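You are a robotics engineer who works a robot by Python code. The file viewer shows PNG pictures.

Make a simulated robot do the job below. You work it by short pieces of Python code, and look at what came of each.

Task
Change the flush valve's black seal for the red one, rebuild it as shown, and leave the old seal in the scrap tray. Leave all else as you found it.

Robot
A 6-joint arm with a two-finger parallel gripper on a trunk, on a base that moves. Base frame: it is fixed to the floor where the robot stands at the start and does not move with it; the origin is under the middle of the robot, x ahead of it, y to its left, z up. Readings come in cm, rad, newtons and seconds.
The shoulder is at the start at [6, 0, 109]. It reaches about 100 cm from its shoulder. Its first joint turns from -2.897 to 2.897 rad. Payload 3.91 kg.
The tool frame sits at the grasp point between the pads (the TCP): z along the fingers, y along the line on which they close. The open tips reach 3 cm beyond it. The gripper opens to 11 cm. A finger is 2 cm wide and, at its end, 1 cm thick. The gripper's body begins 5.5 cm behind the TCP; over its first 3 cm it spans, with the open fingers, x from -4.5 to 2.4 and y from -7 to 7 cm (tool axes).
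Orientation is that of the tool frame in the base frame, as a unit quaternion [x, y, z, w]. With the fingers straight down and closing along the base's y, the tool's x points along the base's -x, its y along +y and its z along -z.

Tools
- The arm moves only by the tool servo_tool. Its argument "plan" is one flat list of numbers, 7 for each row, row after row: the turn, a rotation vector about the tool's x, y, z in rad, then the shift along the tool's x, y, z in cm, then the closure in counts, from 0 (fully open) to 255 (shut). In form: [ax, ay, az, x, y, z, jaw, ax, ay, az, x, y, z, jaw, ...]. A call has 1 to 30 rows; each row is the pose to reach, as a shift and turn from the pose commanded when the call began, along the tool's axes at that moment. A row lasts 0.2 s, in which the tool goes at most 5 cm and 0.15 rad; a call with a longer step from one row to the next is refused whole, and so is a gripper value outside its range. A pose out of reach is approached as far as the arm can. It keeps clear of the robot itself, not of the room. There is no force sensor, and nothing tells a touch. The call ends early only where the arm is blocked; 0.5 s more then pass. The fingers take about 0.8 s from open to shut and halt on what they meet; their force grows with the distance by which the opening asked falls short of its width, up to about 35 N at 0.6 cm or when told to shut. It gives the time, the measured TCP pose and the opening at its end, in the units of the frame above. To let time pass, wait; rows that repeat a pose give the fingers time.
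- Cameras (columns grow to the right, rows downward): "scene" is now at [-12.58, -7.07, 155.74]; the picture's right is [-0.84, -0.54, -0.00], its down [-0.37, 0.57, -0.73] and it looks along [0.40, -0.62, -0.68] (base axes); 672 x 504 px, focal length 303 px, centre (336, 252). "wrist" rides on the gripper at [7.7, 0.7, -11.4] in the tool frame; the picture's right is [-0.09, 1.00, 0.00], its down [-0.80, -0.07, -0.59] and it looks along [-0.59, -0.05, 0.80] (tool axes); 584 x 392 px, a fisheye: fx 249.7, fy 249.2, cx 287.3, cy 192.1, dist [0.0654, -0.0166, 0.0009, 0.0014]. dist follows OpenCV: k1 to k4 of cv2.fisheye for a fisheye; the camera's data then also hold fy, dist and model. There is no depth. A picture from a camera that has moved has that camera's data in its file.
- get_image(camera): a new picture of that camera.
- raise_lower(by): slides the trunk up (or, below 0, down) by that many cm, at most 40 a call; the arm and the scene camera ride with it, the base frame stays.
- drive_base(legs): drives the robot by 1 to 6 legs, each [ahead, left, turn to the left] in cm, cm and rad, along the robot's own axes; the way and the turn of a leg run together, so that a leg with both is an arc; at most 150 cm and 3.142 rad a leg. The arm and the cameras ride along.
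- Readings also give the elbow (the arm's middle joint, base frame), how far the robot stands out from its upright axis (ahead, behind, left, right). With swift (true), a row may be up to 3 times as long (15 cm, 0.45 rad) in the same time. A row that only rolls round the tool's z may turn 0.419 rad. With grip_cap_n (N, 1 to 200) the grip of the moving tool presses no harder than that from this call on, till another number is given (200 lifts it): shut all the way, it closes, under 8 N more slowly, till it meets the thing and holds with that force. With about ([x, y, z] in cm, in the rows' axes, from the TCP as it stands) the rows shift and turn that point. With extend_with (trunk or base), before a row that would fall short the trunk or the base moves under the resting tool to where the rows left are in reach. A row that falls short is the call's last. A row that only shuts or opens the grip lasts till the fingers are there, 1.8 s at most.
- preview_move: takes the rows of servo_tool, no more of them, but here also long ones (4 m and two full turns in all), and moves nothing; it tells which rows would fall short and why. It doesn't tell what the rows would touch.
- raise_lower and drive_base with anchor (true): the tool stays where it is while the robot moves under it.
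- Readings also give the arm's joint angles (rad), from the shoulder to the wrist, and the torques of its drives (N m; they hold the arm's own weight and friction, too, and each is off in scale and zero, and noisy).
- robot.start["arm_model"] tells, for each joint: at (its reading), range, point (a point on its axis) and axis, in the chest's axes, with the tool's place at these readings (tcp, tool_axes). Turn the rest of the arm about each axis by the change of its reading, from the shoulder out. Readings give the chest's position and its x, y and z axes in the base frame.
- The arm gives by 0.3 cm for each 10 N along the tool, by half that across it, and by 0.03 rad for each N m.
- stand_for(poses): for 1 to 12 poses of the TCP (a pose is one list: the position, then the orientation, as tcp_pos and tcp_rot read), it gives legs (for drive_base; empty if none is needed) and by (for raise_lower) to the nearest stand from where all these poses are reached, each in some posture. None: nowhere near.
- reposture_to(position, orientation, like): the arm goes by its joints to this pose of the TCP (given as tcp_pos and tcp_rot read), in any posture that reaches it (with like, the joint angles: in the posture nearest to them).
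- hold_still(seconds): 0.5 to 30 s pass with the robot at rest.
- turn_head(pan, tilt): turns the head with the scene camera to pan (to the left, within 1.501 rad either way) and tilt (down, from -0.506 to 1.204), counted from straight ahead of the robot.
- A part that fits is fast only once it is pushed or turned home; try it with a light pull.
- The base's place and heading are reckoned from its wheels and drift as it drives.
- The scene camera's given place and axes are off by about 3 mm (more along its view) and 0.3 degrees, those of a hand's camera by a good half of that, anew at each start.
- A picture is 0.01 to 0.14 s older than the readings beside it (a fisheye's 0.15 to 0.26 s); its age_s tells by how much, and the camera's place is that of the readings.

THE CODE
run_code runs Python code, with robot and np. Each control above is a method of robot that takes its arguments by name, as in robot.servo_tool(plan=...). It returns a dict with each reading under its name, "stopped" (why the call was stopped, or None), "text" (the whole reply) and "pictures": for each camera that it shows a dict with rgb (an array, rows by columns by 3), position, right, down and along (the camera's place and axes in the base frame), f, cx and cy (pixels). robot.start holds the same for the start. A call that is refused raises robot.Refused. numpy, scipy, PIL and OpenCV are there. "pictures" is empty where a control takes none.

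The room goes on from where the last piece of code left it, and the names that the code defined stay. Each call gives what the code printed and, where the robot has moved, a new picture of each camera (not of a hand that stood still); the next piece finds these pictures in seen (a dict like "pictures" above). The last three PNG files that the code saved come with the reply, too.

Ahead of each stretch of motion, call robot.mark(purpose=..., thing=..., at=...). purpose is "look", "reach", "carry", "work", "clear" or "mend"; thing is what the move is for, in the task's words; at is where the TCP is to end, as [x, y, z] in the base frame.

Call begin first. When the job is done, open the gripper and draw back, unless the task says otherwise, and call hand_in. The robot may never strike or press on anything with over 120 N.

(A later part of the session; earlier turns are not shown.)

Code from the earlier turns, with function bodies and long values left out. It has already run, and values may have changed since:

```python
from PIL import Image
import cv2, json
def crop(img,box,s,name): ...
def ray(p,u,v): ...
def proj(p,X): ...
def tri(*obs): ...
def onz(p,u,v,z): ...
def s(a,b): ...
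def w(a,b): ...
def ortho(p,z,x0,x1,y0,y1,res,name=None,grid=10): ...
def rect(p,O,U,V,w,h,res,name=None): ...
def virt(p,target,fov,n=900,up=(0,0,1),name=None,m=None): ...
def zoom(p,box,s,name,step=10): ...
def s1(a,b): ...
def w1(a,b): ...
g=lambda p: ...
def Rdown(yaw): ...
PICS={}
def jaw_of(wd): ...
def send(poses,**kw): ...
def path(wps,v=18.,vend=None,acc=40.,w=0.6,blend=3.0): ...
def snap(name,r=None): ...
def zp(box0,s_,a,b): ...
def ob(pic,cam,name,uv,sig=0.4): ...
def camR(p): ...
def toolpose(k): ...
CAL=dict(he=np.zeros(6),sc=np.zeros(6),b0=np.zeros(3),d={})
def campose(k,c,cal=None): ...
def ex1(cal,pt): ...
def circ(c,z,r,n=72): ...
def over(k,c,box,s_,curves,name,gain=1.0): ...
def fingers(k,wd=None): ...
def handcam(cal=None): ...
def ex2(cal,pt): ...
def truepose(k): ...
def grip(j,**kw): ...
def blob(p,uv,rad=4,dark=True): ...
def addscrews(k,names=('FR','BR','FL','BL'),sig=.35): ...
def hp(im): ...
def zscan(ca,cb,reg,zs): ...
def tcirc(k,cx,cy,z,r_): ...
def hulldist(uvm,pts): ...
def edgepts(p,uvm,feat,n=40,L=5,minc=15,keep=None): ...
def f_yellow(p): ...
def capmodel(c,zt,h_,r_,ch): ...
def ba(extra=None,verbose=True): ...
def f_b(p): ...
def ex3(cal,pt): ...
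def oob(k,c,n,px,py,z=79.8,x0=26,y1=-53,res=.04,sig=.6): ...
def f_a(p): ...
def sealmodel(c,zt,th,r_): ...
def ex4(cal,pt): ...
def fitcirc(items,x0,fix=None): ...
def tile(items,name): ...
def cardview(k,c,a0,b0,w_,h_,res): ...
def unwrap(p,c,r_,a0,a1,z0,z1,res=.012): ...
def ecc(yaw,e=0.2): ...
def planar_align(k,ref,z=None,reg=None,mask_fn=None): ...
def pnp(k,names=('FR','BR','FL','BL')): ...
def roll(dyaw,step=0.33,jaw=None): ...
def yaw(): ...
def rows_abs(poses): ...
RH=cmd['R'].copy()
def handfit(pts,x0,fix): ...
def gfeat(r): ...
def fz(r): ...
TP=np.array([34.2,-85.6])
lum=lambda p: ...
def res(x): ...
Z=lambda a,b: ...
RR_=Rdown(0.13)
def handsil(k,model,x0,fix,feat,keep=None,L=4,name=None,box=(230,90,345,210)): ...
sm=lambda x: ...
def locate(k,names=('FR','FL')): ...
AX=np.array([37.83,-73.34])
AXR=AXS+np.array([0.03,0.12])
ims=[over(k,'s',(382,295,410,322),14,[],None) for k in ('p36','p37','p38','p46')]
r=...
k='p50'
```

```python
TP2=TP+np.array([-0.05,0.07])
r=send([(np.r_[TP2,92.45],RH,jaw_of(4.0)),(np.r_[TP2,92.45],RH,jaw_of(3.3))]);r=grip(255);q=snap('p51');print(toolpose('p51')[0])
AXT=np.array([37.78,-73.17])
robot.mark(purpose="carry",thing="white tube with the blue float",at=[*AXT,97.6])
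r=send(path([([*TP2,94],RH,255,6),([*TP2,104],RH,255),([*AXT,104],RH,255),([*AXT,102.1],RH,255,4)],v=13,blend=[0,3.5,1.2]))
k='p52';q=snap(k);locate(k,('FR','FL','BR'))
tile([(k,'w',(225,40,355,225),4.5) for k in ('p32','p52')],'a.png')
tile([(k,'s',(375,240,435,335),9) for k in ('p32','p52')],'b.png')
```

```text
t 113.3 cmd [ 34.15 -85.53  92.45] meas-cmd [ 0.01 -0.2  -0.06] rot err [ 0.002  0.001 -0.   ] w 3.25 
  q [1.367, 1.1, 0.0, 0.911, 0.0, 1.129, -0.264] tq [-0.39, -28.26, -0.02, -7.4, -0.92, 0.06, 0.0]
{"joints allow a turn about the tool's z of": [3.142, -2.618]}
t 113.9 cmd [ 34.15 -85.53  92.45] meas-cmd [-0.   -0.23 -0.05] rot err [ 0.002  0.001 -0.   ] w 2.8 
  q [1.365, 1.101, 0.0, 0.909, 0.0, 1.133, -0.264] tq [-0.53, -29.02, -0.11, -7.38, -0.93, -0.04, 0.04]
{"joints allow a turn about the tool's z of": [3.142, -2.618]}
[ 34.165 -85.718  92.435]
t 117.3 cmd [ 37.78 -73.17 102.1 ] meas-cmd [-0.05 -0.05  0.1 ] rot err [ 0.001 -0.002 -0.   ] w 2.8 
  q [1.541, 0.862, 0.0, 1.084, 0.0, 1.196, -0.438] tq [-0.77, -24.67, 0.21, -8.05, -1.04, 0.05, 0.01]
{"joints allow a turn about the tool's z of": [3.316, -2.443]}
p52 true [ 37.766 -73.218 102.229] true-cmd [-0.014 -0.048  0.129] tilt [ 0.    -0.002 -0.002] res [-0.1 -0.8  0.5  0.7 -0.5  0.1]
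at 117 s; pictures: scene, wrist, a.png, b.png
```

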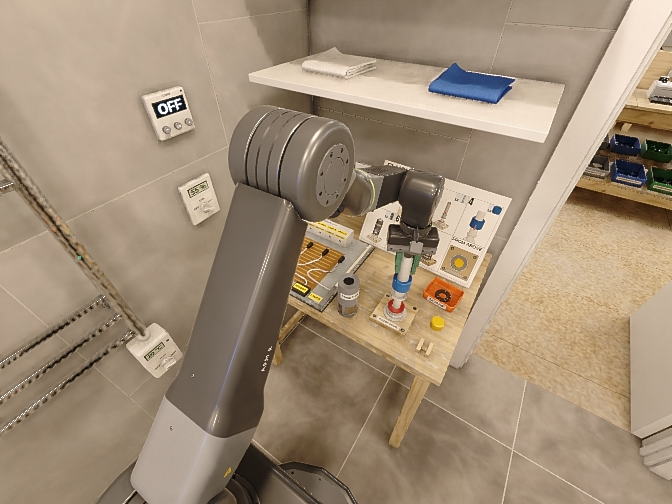

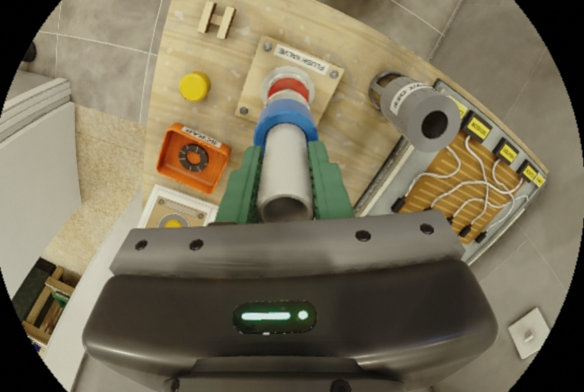

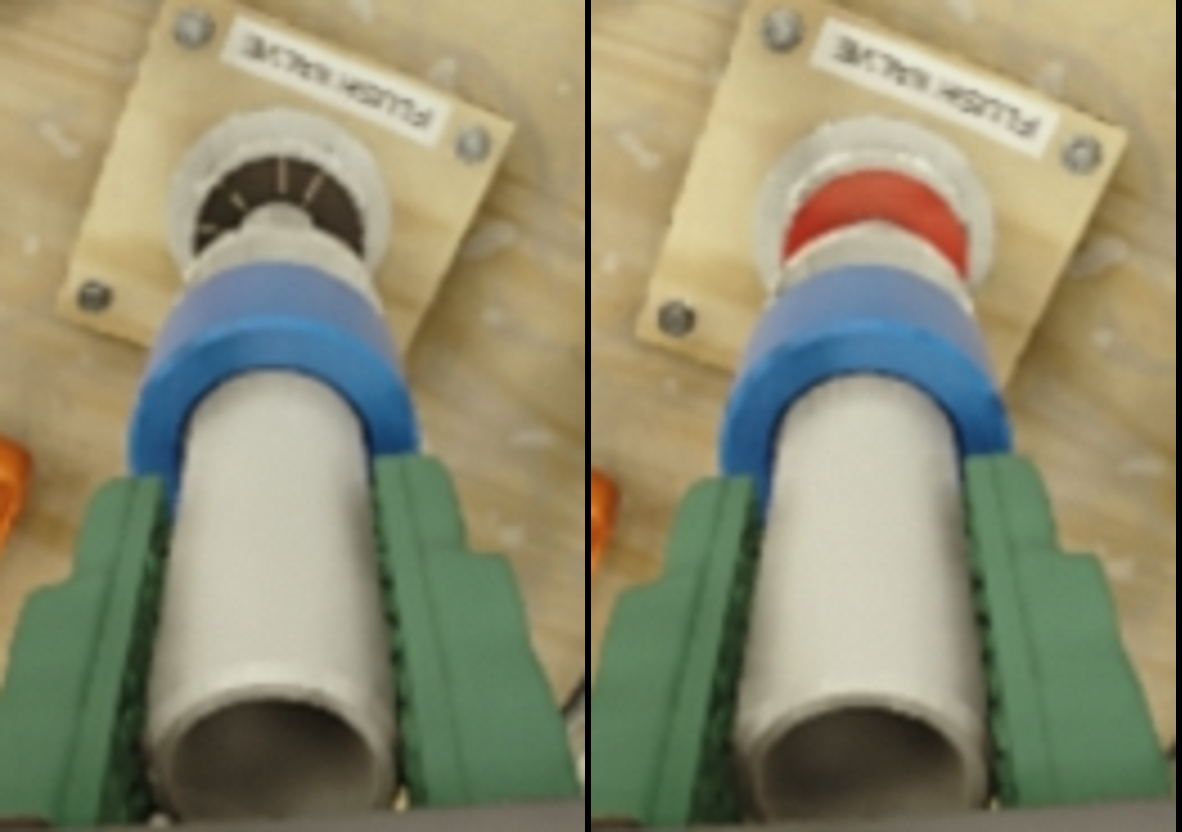

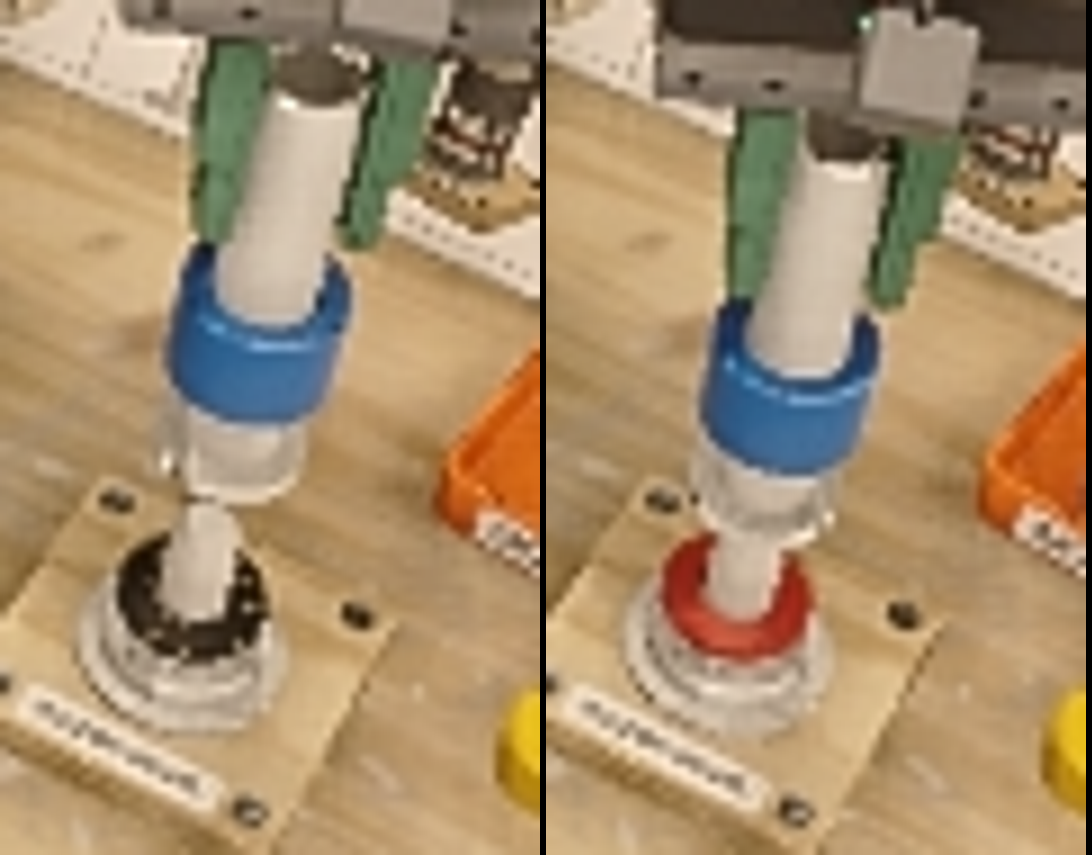

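```python
P0,R0_=locate('p30',('FR','FL','BR'));foot=R0_.T@(np.r_[AX,84.95]-P0);top=R0_.T@(np.r_[AX,99.9]-P0);print('foot,top in tool at removal',foot,top)
P,R=truepose('p52');f=P+R@(foot-[0,0,.1]);print('foot now',f,'err',f[:2]-AX,'top',(P+R@top)[:2]-AX)
fm=lambda x:np.r_[circ(x[:2],x[2],x[3],60),circ(x[:2],x[2]+3.2,x[3],60)]
for k in ('p30','p32','p52'):
    print(k,handsil(k,fm,[-.1,0,5.8,2.25],np.r_[10,10,.01,10],lambda p:-f_b(p),keep=lambda u:u[1]<138))
```

```text
p30 true [ 37.941 -73.178  97.543] true-cmd [ 0.041 -0.098 -0.057] tilt [-0.002 -0.004  0.001] res [ 0.4 -0.4 -0.5  0.5  0.1 -0. ]
foot,top in tool at removal [-0.208  0.021 12.593] [-0.179  0.079 -2.357]
foot now [ 37.63  -73.351  89.736] err [-0.2   -0.011] top [-0.171 -0.045]
p30 (array([-0.2  , -0.031,  5.8  ,  2.433]), 0.19, 33)
p32 (array([-0.208, -0.04 ,  5.8  ,  2.441]), 0.22, 33)
p52 (array([-0.282, -0.034,  5.8  ,  2.456]), 0.2, 32)
at 117 s; pictures: none, as the robot has not moved
```

```python
AXT2=AXT+np.array([0.17,0.02])
r=send(path([([*AXT2,101.5],RH,255,2.5),([*AXT2,100.0],RH,255,3),([*AXT2,97.8],RH,255,3.5)],v=3.5,blend=0));print(fz(r))
k='p53';q=snap(k)
if fz(r)<4.5:
    robot.mark(purpose="work",thing="white tube with the blue float",at=[*AXT2,96.8])
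    r=send(path([([*AXT2,96.8],RH,255)],v=1.6));print(fz(r))
k='p54';q=snap(k);locate(k,('FR','FL','BR'))
tile([(k,'w',(225,40,355,225),3.8) for k in ('p30','p53','p54')],'a.png')
tile([(k,'s',(375,250,435,335),8) for k in ('p30','p53','p54')],'b.png')
```

```text
t 119.0 cmd [ 37.95 -73.15  97.8 ] meas-cmd [-0.11 -0.11  0.22] rot err [-0.    -0.006 -0.002] w 2.8 
  q [1.541, 0.916, 0.0, 1.119, -0.002, 1.11, -0.438] tq [-1.02, -25.88, -0.36, -8.01, -0.93, -0.17, 0.01]
{"joints allow a turn about the tool's z of": [3.316, -2.443]}
-0.9637764837101166
t 120.0 cmd [ 37.95 -73.15  96.8 ] meas-cmd [ 0.09 -0.04  0.77] rot err [ 0.001 -0.004 -0.002] w 2.8 
  q [1.541, 0.925, 0.0, 1.121, -0.002, 1.098, -0.438] tq [-1.01, -17.6, 0.22, -5.35, -0.28, -0.71, 0.05]
{"joints allow a turn about the tool's z of": [3.316, -2.443]}
12.699915074845617
p54 true [ 37.957 -73.278  97.468] true-cmd [ 0.007 -0.128  0.668] tilt [ 0.001 -0.003 -0.002] res [ 0.3 -0.1 -0.5  0.2  0.4 -0.3]
at 120 s; pictures: scene, wrist, a.png, b.png
```

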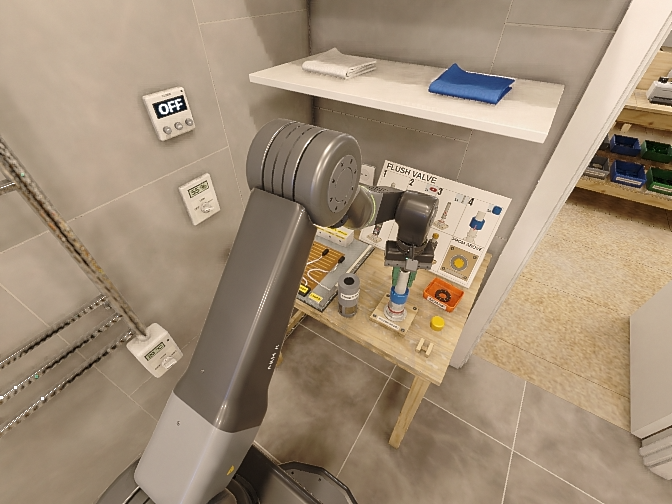

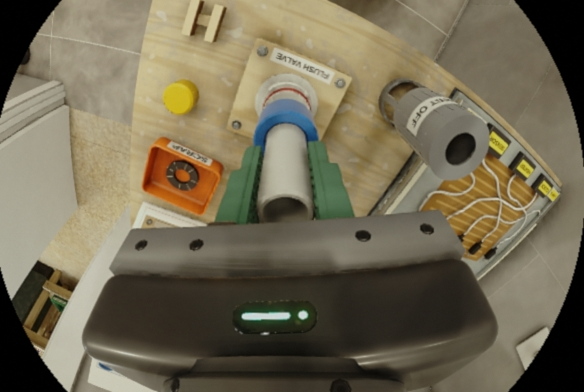

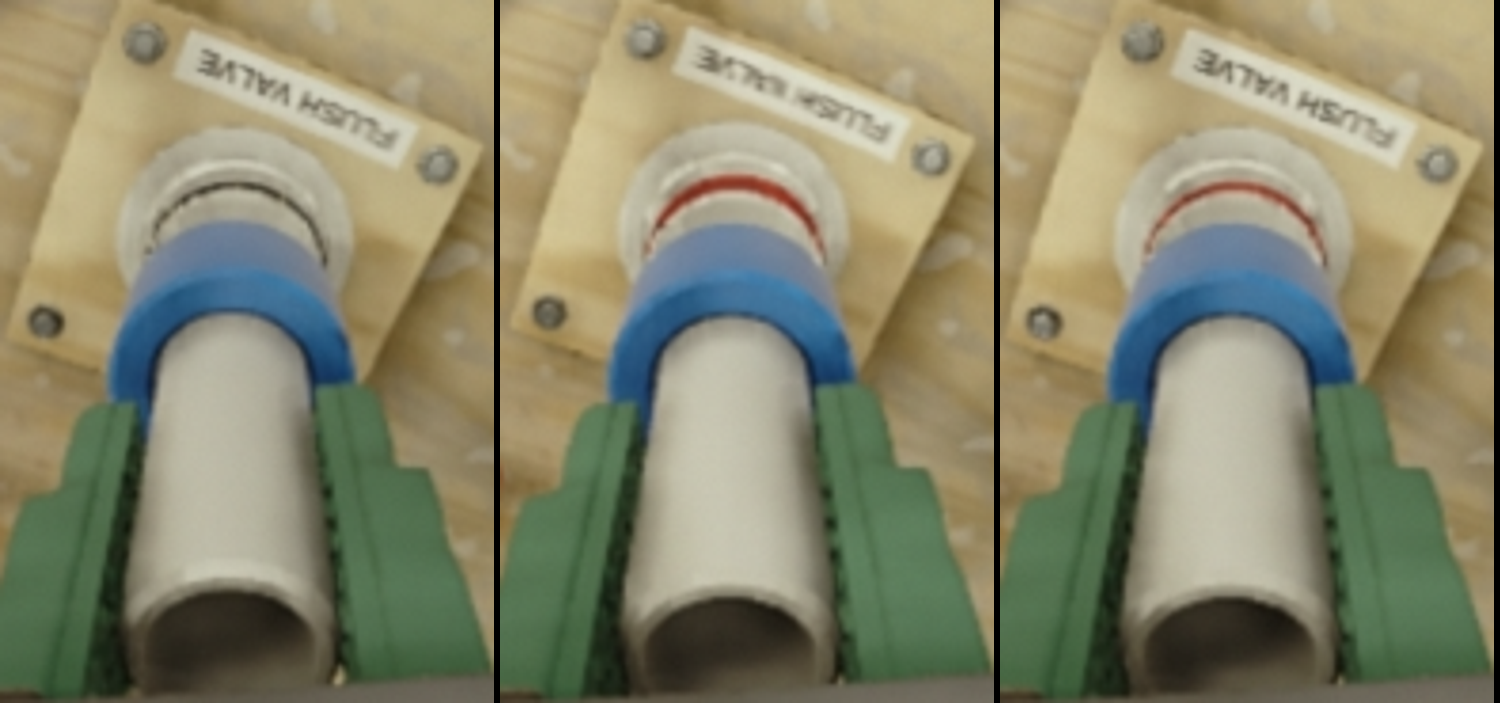

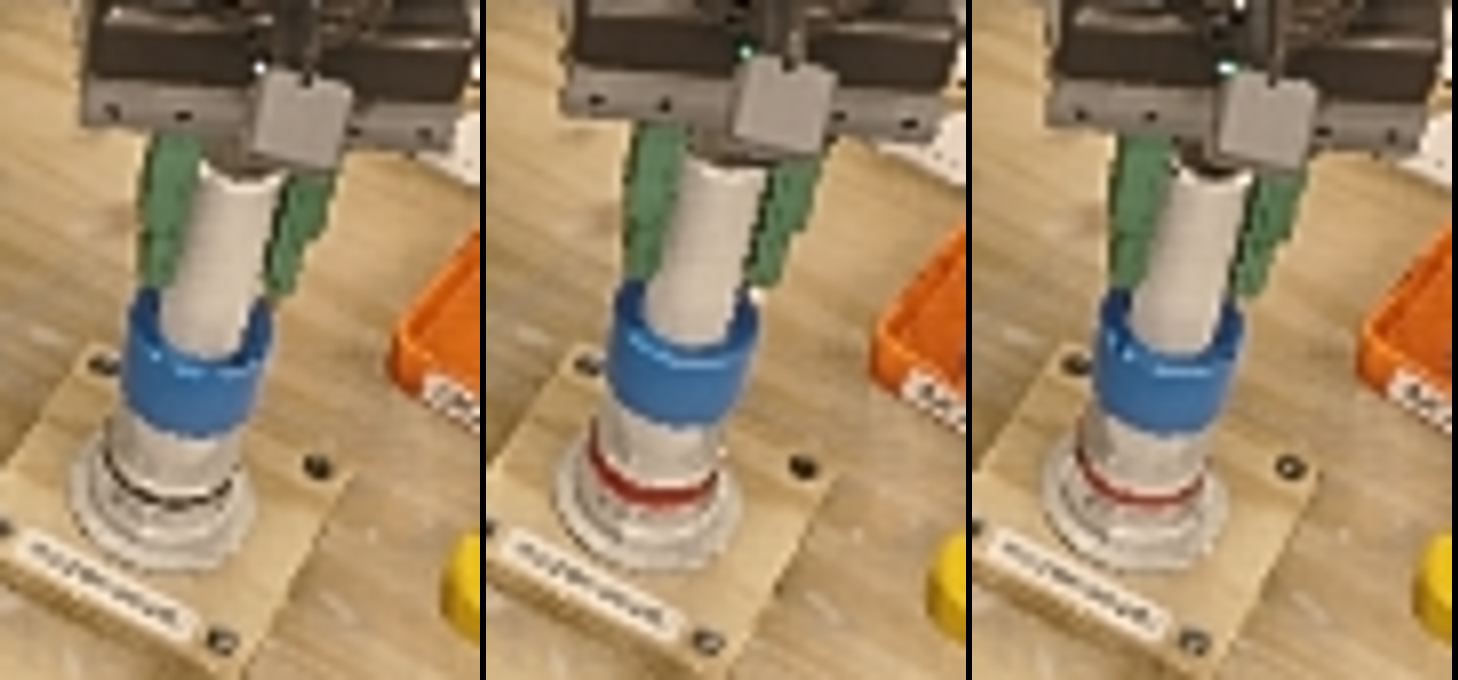

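```python
r=send([(np.r_[AXT2,96.6],RH,255),(np.r_[AXT2,96.4],RH,255)]);print(fz(r));q=snap('p55');locate('p55',('FR','FL','BR'))
r=send(path([([*AXT2,97.8],RH,255)],v=2));print(fz(r))
k='p56';q=snap(k);locate(k,('FR','FL','BR'))
tile([(k,'w',(225,40,355,225),3.8) for k in ('p54','p55','p56')],'a.png')
tile([(k,'s',(375,250,435,335),8) for k in ('p54','p55','p56')],'b.png')
```

```text
t 120.6 cmd [ 37.95 -73.15  96.4 ] meas-cmd [ 0.1  -0.03  1.17] rot err [ 0.001 -0.002 -0.002] w 2.8 
  q [1.541, 0.927, 0.0, 1.119, -0.002, 1.098, -0.44] tq [0.05, -12.13, 0.0, -2.91, 0.11, -0.8, -0.08]
{"joints allow a turn about the tool's z of": [3.316, -2.443]}
21.66680582198682
p55 true [ 37.967 -73.264  97.468] true-cmd [ 0.017 -0.114  1.068] tilt [ 0.    -0.002 -0.002] res [ 0.2 -0.2 -0.5  0.3  0.5 -0.4]
t 121.8 cmd [ 37.95 -73.15  97.8 ] meas-cmd [ 0.03 -0.04  0.03] rot err [ 0.002 -0.008 -0.   ] w 2.8 
  q [1.539, 0.918, 0.0, 1.119, -0.002, 1.108, -0.438] tq [-1.24, -26.52, -0.02, -8.79, -0.94, -0.24, 0.03]
{"joints allow a turn about the tool's z of": [3.316, -2.443]}
-1.967043274445187
p56 true [ 37.929 -73.283  97.721] true-cmd [-0.021 -0.133 -0.079] tilt [ 0.002 -0.007 -0.002] res [ 0.7  0.4 -0.5  0.3  0.1 -0.7]
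at 122 s; pictures: scene, wrist, a.png, b.png
```

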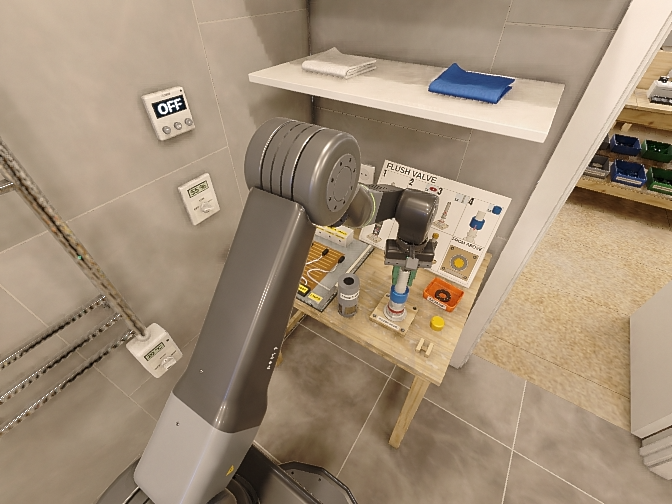

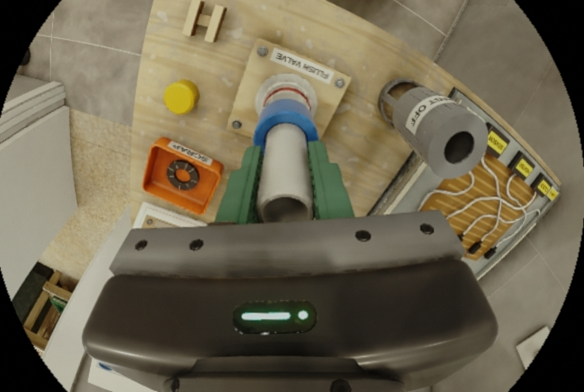

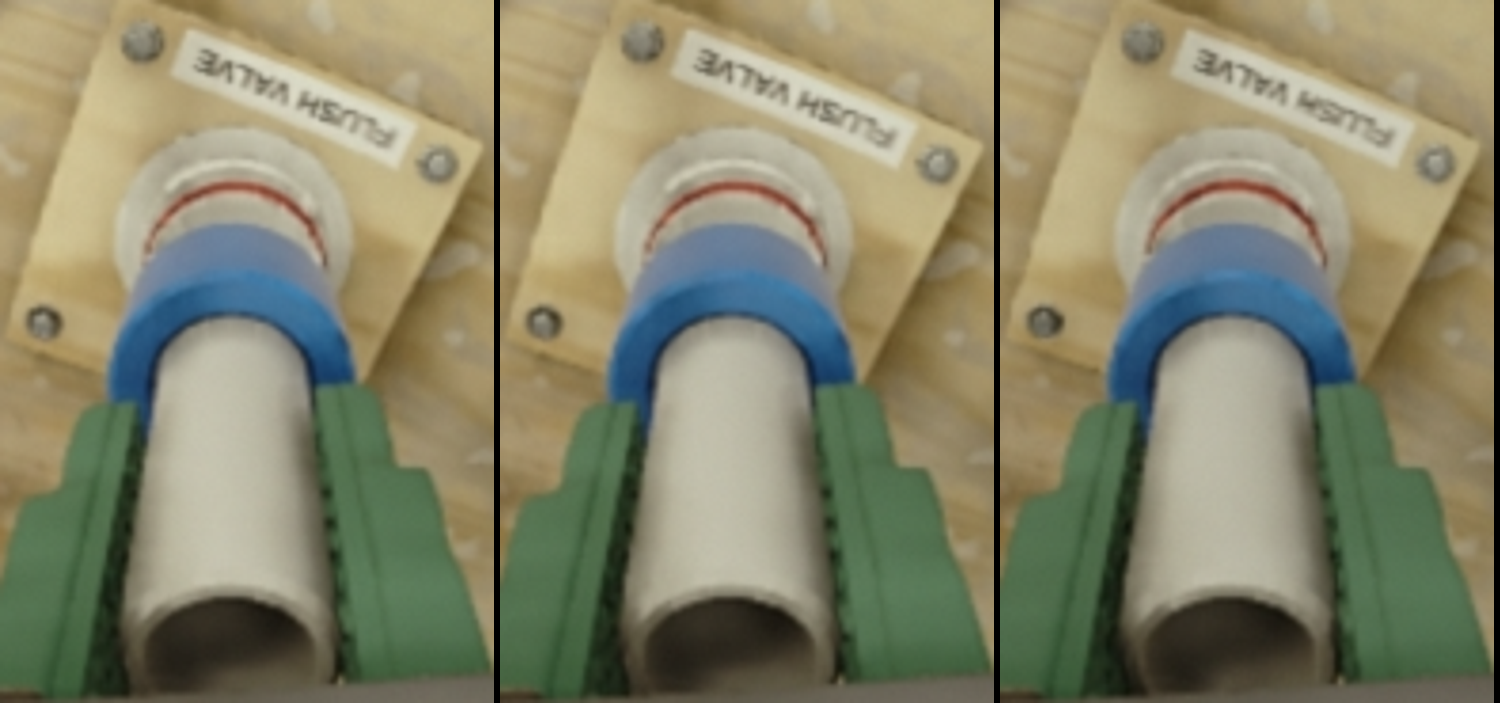

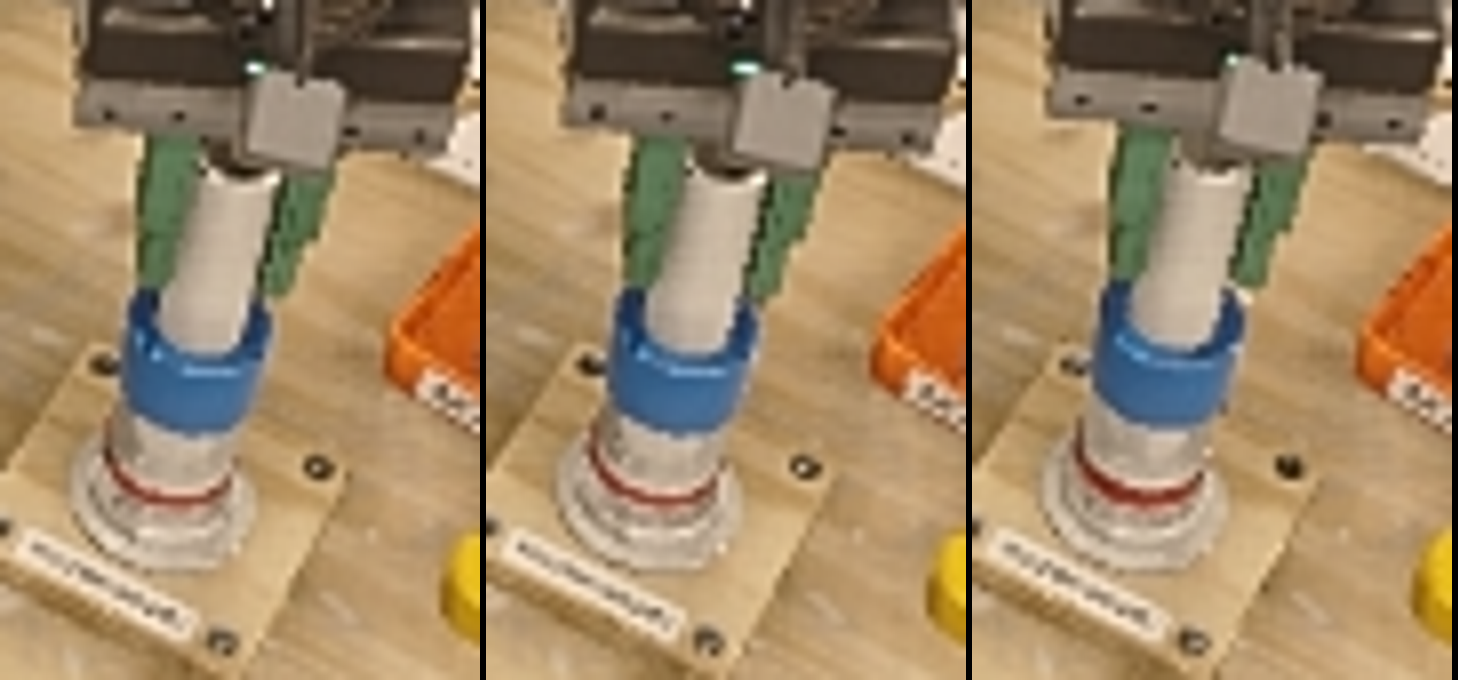

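```python
AXT3=AXT2+np.array([0.05,0.04])
robot.mark(purpose="work",thing="white tube with the blue float",at=[*AXT3,97.1])
r=send(path([([*AXT3,97.1],RH,255)],v=1.6));print(fz(r))
robot.mark(purpose="clear",thing="white tube with the blue float",at=[*AXT3,105])
r=send([(np.r_[AXT3,97.3],RH,jaw_of(w_)) for w_ in (2.9,3.5,4.2,4.8)])
k='p57';q=snap(k);locate(k,('FR','FL','BR'))
hm=lambda x:circ(x[:2],x[2],x[3],90)
cv=[circ((45.08,-85.43),92.75,2.96),circ((45.08,-85.43),92.75,1.5),circ((45.08,-85.43),80,2.96)]
over(k,'w',(365,65,500,195),7,cv,'a.png')
a=unwrap(campose('p14','s'),AX,2.98,-1.2,1.8,89,93,.02);b=unwrap(campose(k,'s'),(45.08,-85.43),2.98,-1.2,1.8,89-2.3,93-2.3,.02)
c=unwrap(campose('p11','w'),AX,2.98,0,3,89,93,.02);d=unwrap(campose(k,'w'),(45.08,-85.43),2.98,0,3,89-2.3,93-2.3,.02)
Image.fromarray(np.hstack([np.vstack([a,b]),np.vstack([c,d])])).save('b.png')
tile([(k,'w',(225,40,355,225),4.5) for k in ('p29','p57')],'c.png')
```

```text
t 122.7 cmd [ 38.   -73.11  97.1 ] meas-cmd [-0.09 -0.12  0.29] rot err [ 0.001 -0.002 -0.002] w 2.8 
  q [1.541, 0.922, 0.0, 1.126, -0.002, 1.096, -0.438] tq [-0.74, -23.27, -0.14, -6.28, -0.8, -0.32, 0.04]
{"joints allow a turn about the tool's z of": [3.316, -2.443]}
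3.369557460433772
t 124.4 cmd [ 38.   -73.11  97.3 ] meas-cmd [ 0.12 -0.16  0.13] rot err [-0.001 -0.003 -0.002] w 4.81 
  q [1.539, 0.922, 0.0, 1.127, 0.0, 1.094, -0.438] tq [-0.12, -24.56, -0.1, -7.29, -0.8, -0.04, -0.01]
{"joints allow a turn about the tool's z of": [3.316, -2.443]}
p57 true [ 38.016 -73.347  97.375] true-cmd [ 0.016 -0.237  0.075] tilt [-0.001 -0.003 -0.002] res [-0.5 -0.1 -0.1  0.7  0.6 -0.7]
at 124 s; pictures: scene, wrist, a.png, b.png, c.png
```

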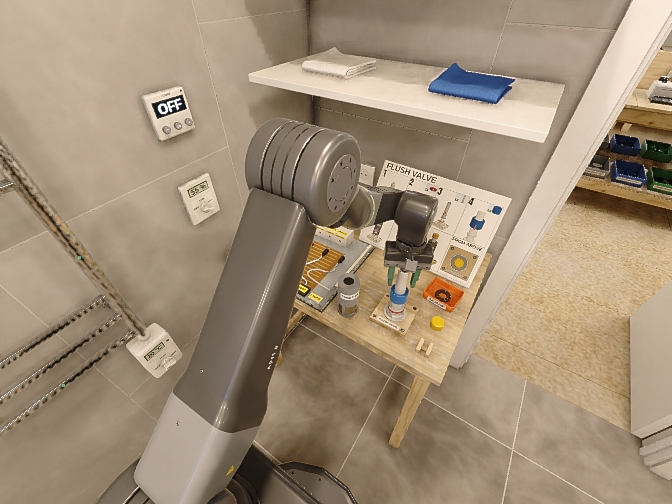

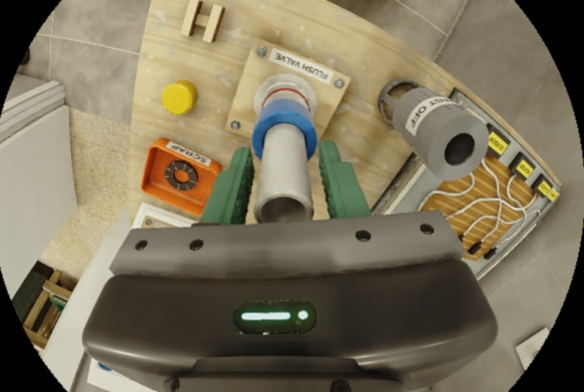

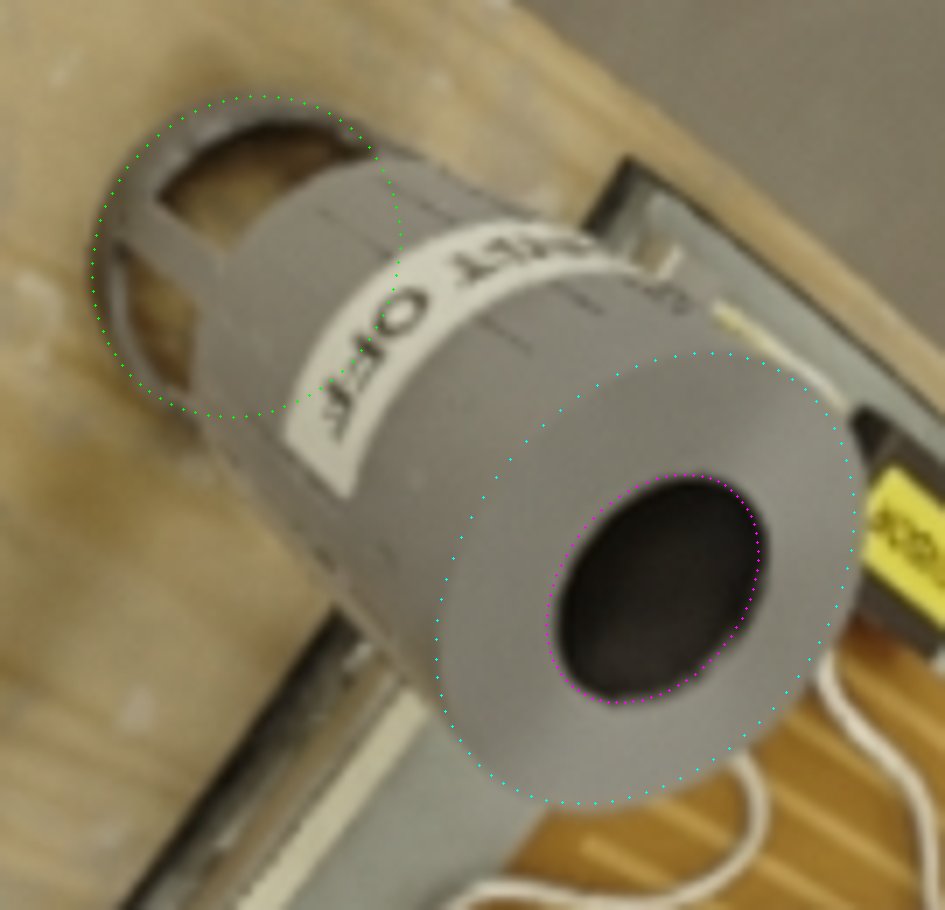

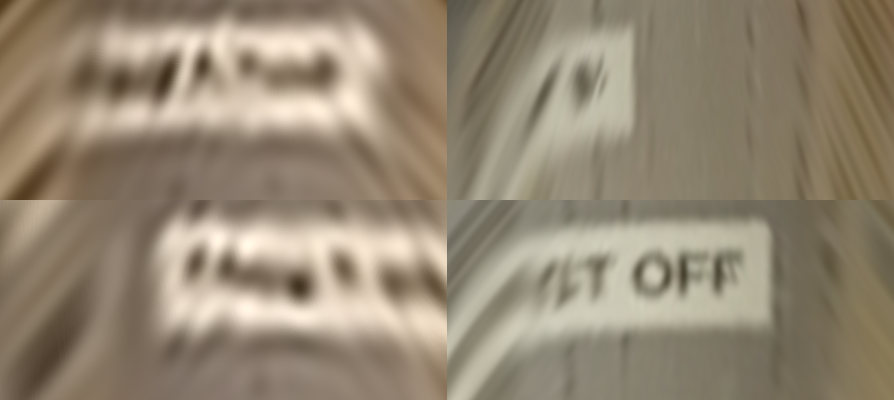

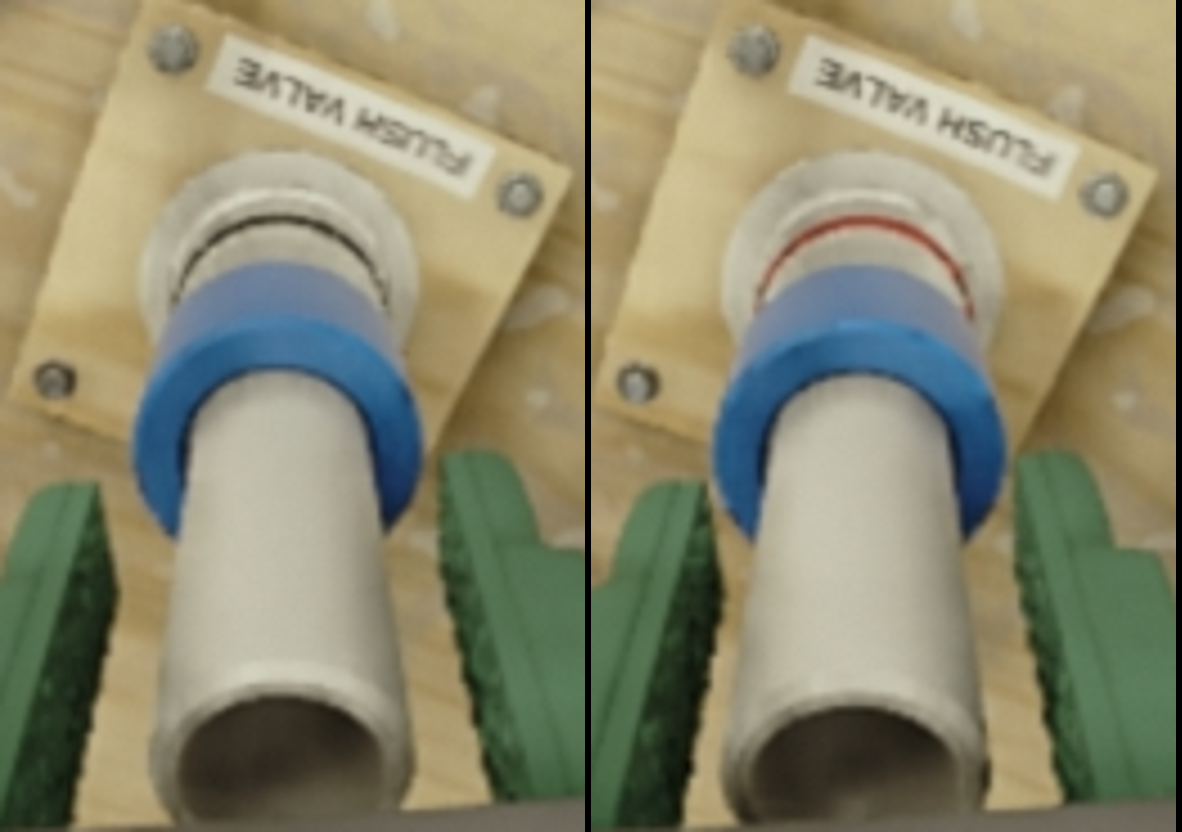

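```python
YG=2.40;RG=Rdown(YG);HC=np.array([45.08,-85.25])
robot.mark(purpose="reach",thing="grey housing",at=[*HC,92.7])
r=send(path([([*AXT3,106],Rdown(1.05),jaw_of(6.5)),([*HC,106],Rdown(2.0),jaw_of(7.6)),([*HC,97],RG,jaw_of(7.6))],v=18,w=0.72,blend=[3,3]))
k='p58';q=snap(k);print(toolpose(k)[0]);locate(k,('FR','FL','BL'))
h=handcam()
x,sd,n=handsil(k,hm,[0,0,4.3,1.5],np.r_[10,10,.05,10],lambda p:-lum(p),L=6,name='b.png');print(x,sd,n)
tile([(k,'w',(200,40,380,225),4.5),(k,'s',(310,220,420,340),6.5)],'a.png')
```

```text
t 128.4 cmd [ 45.08 -85.25  97.  ] meas-cmd [-0.04 -0.2   0.15] rot err [-0.005 -0.002  0.001] w 7.61 
  q [1.307, 0.836, 0.0, 1.312, 0.005, 0.991, -2.004] tq [-0.17, -22.78, -0.2, -6.64, -0.83, 0.09, 0.03]
{"joints allow a turn about the tool's z of": [4.887, -0.873]}
[ 44.949 -85.481  97.024]
p58 true [ 44.851 -85.22   97.786] true-cmd [-0.229  0.03   0.786] tilt [ 0.004 -0.002  0.014] res [  5.7 -28.7  -3.5  16.4   2.7  10.3]
[0.109 0.263 4.3   1.485] 0.33 48
at 128 s; pictures: scene, wrist, b.png, a.png
```

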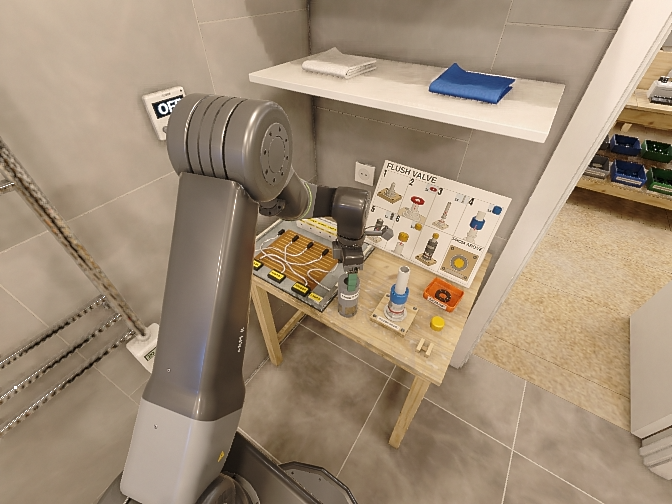

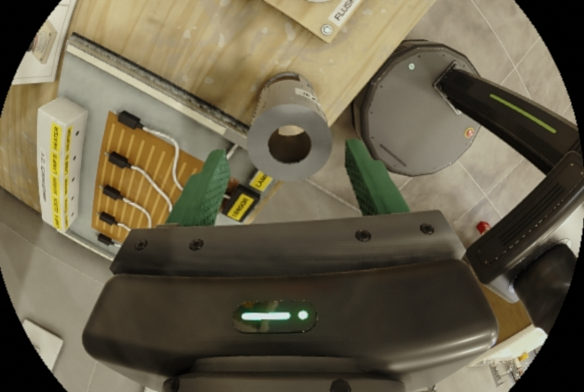

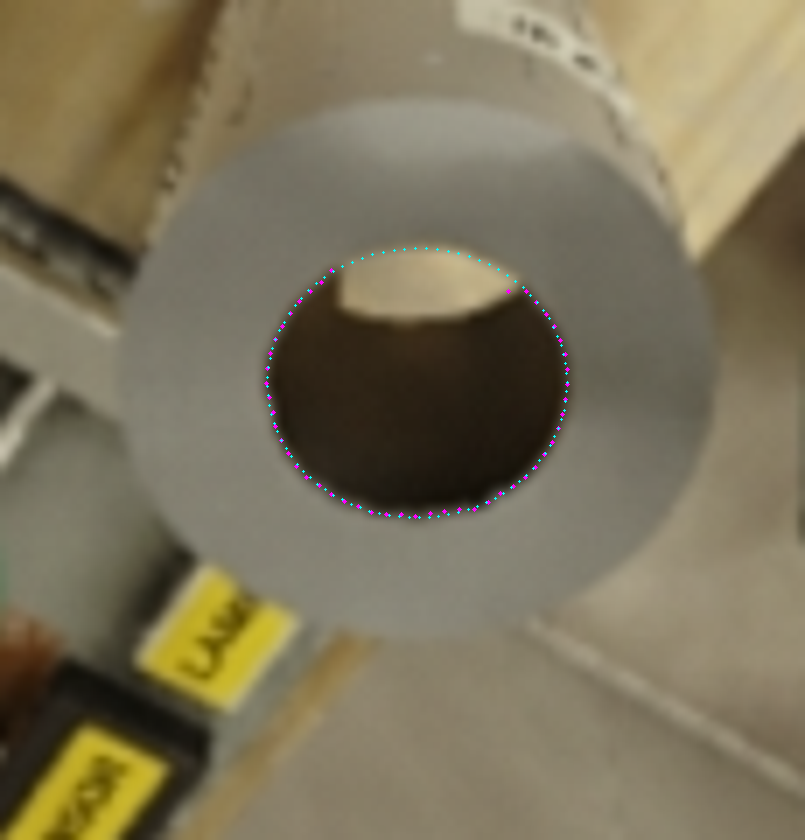

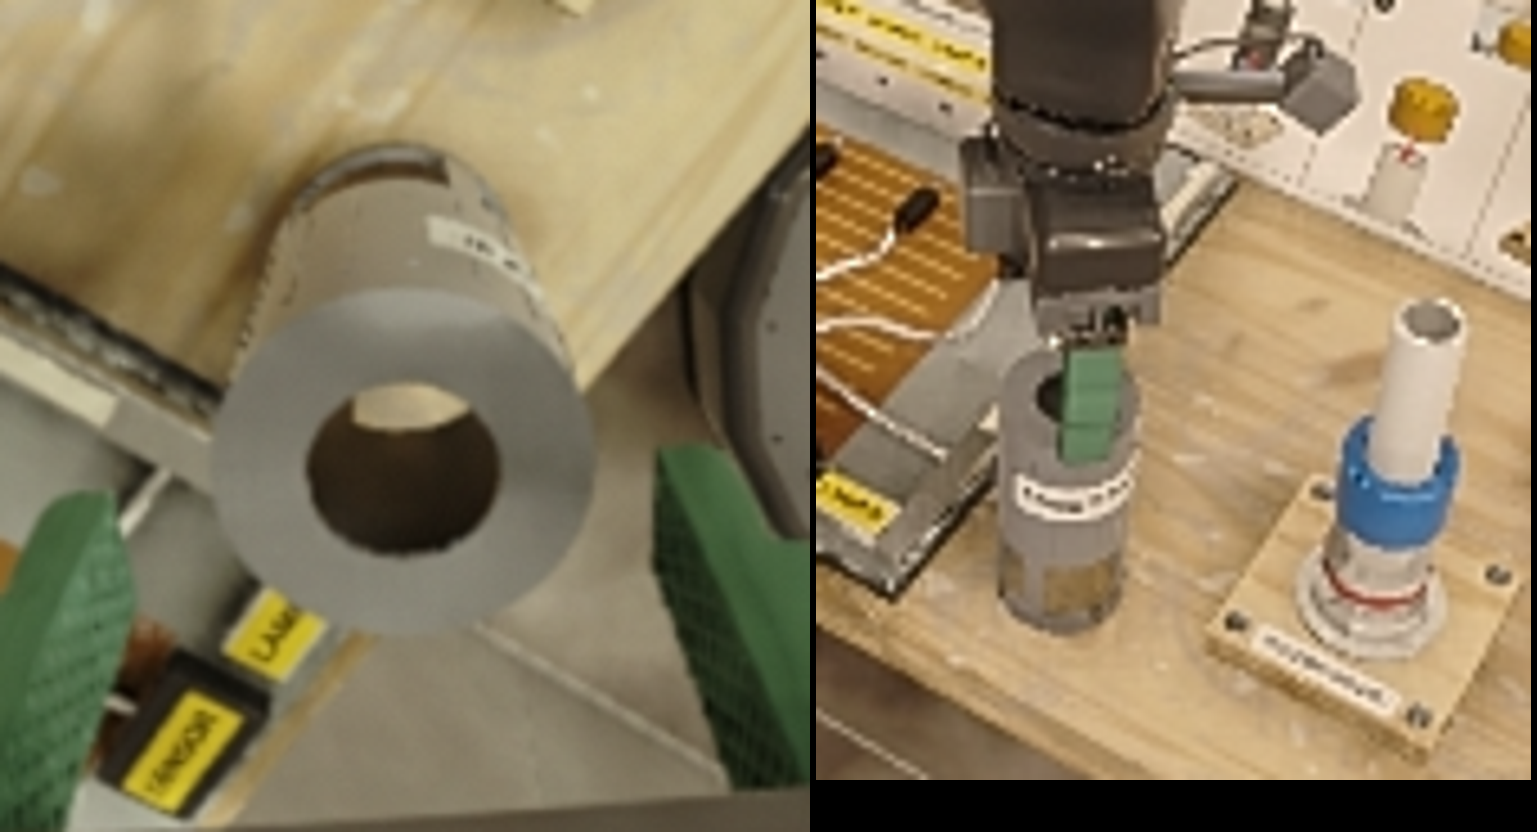

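```python
CAL['d'].pop('p58',None)
q=snap('p58b');print(np.abs(q['w']['rgb'].astype(int)-PICS['p58']['w']['rgb']).mean(),cv2.phaseCorrelate(g(q['w'])[100:190,240:340].copy(),g(PICS['p58']['w'])[100:190,240:340].copy()))
Z=lambda a,b:zp((230,90),7,a,b)
print(handfit([Z(420,97),Z(113,380),Z(718,370),Z(420,640),Z(200,178),Z(640,185),Z(200,565),Z(640,555)],np.r_[0,0,4.3,2.966],np.r_[10,10,10,.003]))
print(handsil('p58b',hm,[0,0,4.3,1.5],np.r_[10,10,.05,10],lambda p:-lum(p),L=6))
print(handsil('p26',hm,[-.2,0,.46,1.5],np.r_[10,10,.05,10],lambda p:-lum(p),L=6))
```

```text
4.957963493616624 ((-0.011800260698159093, -0.018159215800771733), 0.9880153672960069)
(array([0.21 , 0.252, 4.032, 2.966]), np.float64(0.37))
(array([0.109, 0.263, 4.3  , 1.487]), 0.34, 48)
(array([-0.166, -0.017,  0.46 ,  1.492]), 0.5, 60)
at 128 s; pictures: none, as the robot has not moved
```

```python
HC2=HC+np.array([0.07,0.24])
r=send(path([([*HC2,94.5],RG,jaw_of(7.2),7),([*HC2,92.7],RG,jaw_of(6.6),5)],v=7,blend=0))
r=grip(255);q=snap('p59');print(toolpose('p59')[0],fz(r))
print(handsil('p59',hm,[0,0,0,1.49],np.r_[10,10,10,.003],lambda p:-lum(p),L=6))
YS=YG-0.93+0.2;RSs=Rdown(YS);AXH=np.array([37.82,-73.13])
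robot.mark(purpose="carry",thing="grey housing",at=[*AXH,95.7])
r=send(path([([*HC2,94.5],RG,255,6),([*HC2,116],Rdown(YG-.4),255),([*AXH,116],RSs,255),([*AXH,113.8],RSs,255,5)],v=16,w=.7,blend=[0,2.2,1]))
k='p60';q=snap(k);locate(k,('FR','BR'))
print(handsil(k,hm,[0,0,0,1.49],np.r_[10,10,10,.003],lambda p:-lum(p),L=6))
tile([(k,'w',(220,30,360,230),4.5),(k,'s',(360,200,450,340),6.5)],'a.png')
```

```text
t 129.7 cmd [ 45.15 -85.01  92.7 ] meas-cmd [ 0.17 -0.2  -0.04] rot err [ 0.002 -0.001 -0.001] w 6.62 
  q [1.309, 0.902, 0.0, 1.34, -0.002, 0.901, -2.002] tq [-0.66, -24.36, 0.07, -5.94, -0.8, -0.08, 0.04]
{"joints allow a turn about the tool's z of": [4.887, -0.873]}
t 130.6 cmd [ 45.15 -85.01  92.7 ] meas-cmd [ 0.17 -0.19 -0.07] rot err [ 0.002 -0.007 -0.003] w 5.87 
  q [1.309, 0.902, 0.0, 1.337, 0.0, 0.904, -2.002] tq [-0.6, -24.3, -0.11, -6.04, -0.78, 0.02, 0.0]
{"joints allow a turn about the tool's z of": [4.887, -0.873]}
[ 45.253 -85.236  92.638] 0.18246037346342459
(array([-0.051,  0.001, -0.387,  1.49 ]), 0.35, 60)
t 134.7 cmd [ 37.82 -73.13 113.8 ] meas-cmd [ 0.17 -0.27  0.09] rot err [ 0.002 -0.004  0.008] w 5.88 
  q [1.541, 0.756, 0.0, 0.934, 0.0, 1.456, -1.511] tq [-0.69, -24.22, -0.32, -9.34, -1.04, 0.05, 0.0]
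{"joints allow a turn about the tool's z of": [4.363, -1.396]}
p60 true [ 37.945 -73.301 113.908] true-cmd [ 0.125 -0.171  0.108] tilt [ 0.001 -0.004  0.007] res [-0.1  0.1  0.  -0.3]
(array([-0.099, -0.003, -0.285,  1.49 ]), 0.6, 60)
at 135 s; pictures: scene, wrist, a.png
```

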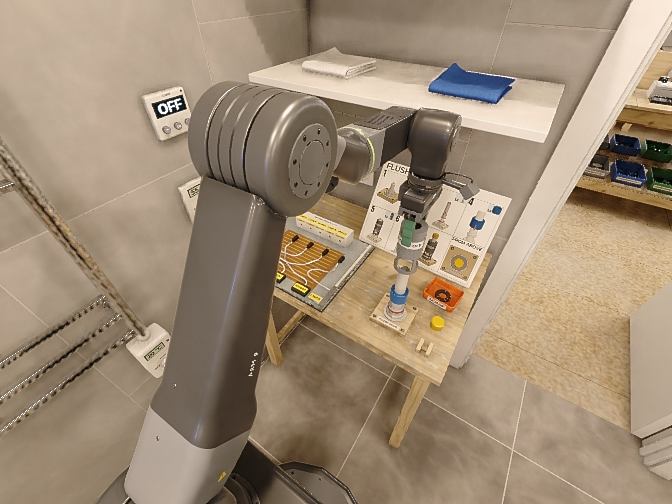

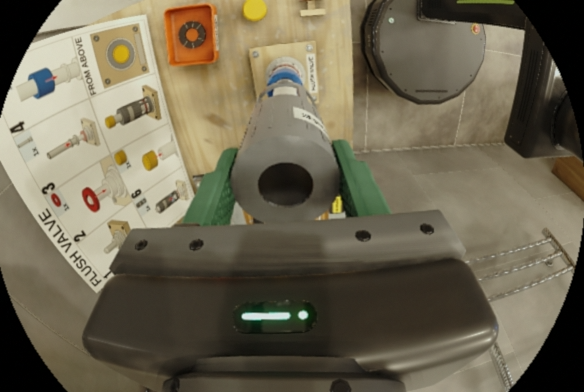

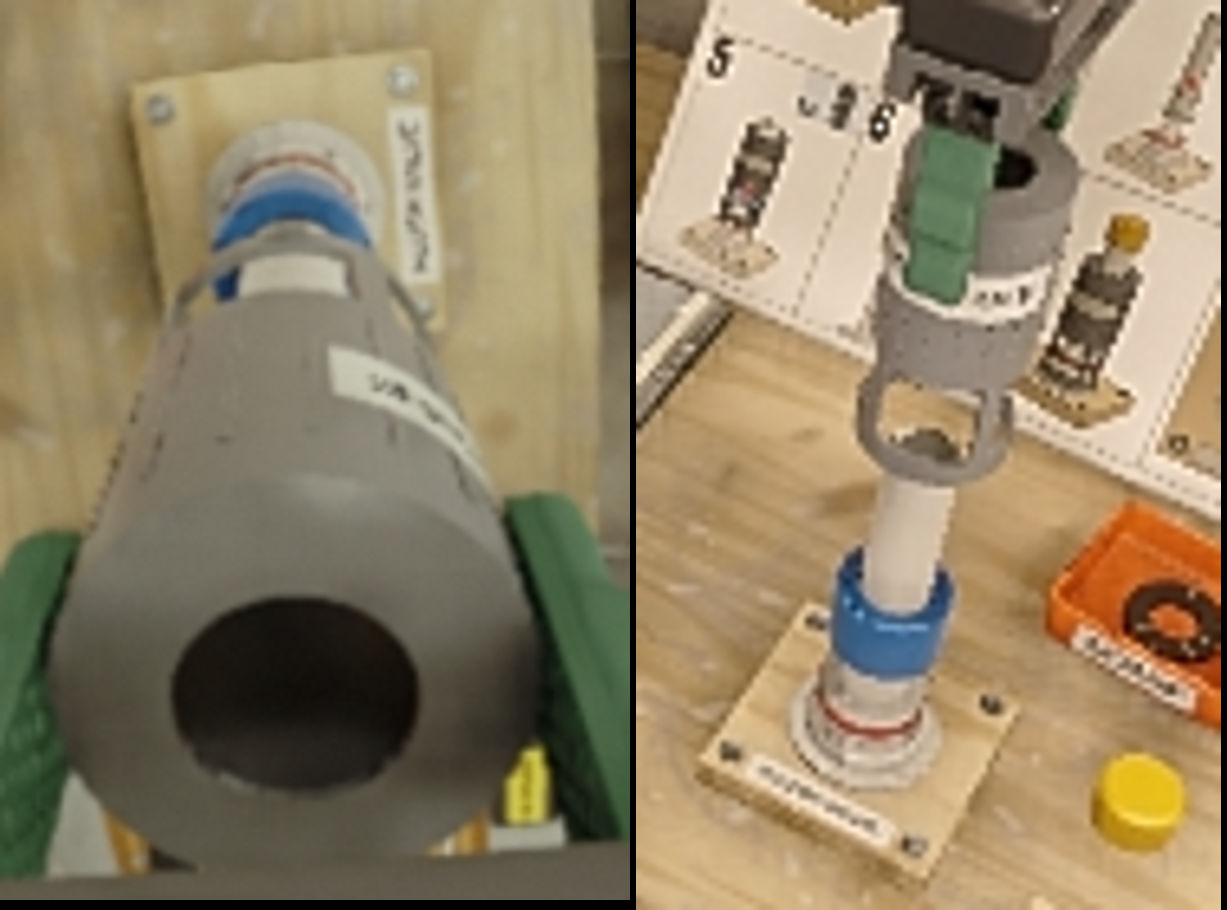

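```python
print(handsil('p60',hm,[-.15,0,-.12,1.49],np.r_[10,10,.01,10],lambda p:-lum(p),L=6))
Z=lambda a,b:zp((220,30),4.5,a,b)
print(handfit([Z(298,478),Z(50,660),Z(540,660),Z(130,520),Z(455,520)],np.r_[0,0,-.12,2.966],np.r_[10,10,.01,.01]))
P,R=truepose('p60')
for xo in (-.15,): print('top',P+R@[xo,0,-.12]-np.r_[AX,0],'foot',P+R@[xo,0,12.64]-np.r_[AX,0])
a=over('p60','w',(245,50,330,125),8,[tcirc('p60',-.15,0,12.64,2.96),circ(AX,91.8,2.35)],None)
b=over('p26','w',(245,50,330,125),8,[tcirc('p26',-.15,0,13.2,2.96),circ(AX,91.8,2.35)],None)
Image.fromarray(np.hstack([a,b])).save('a.png')
over('p60','s',(385,215,430,310),10,[tcirc('p60',-.15,0,12.64,2.96),tcirc('p60',-.15,0,-.12,2.96),circ(AX,99.9,1.35),circ(AX,91.8,2.35)],'b.png');
```

```text
(array([-0.214, -0.014, -0.12 ,  1.512]), 0.63, 60)
(array([-0.124, -0.024, -0.121,  2.969]), np.float64(1.41))
top [  0.131  -0.11  114.028] foot [  0.183  -0.094 101.268]
at 135 s; pictures: a.png, b.png
```

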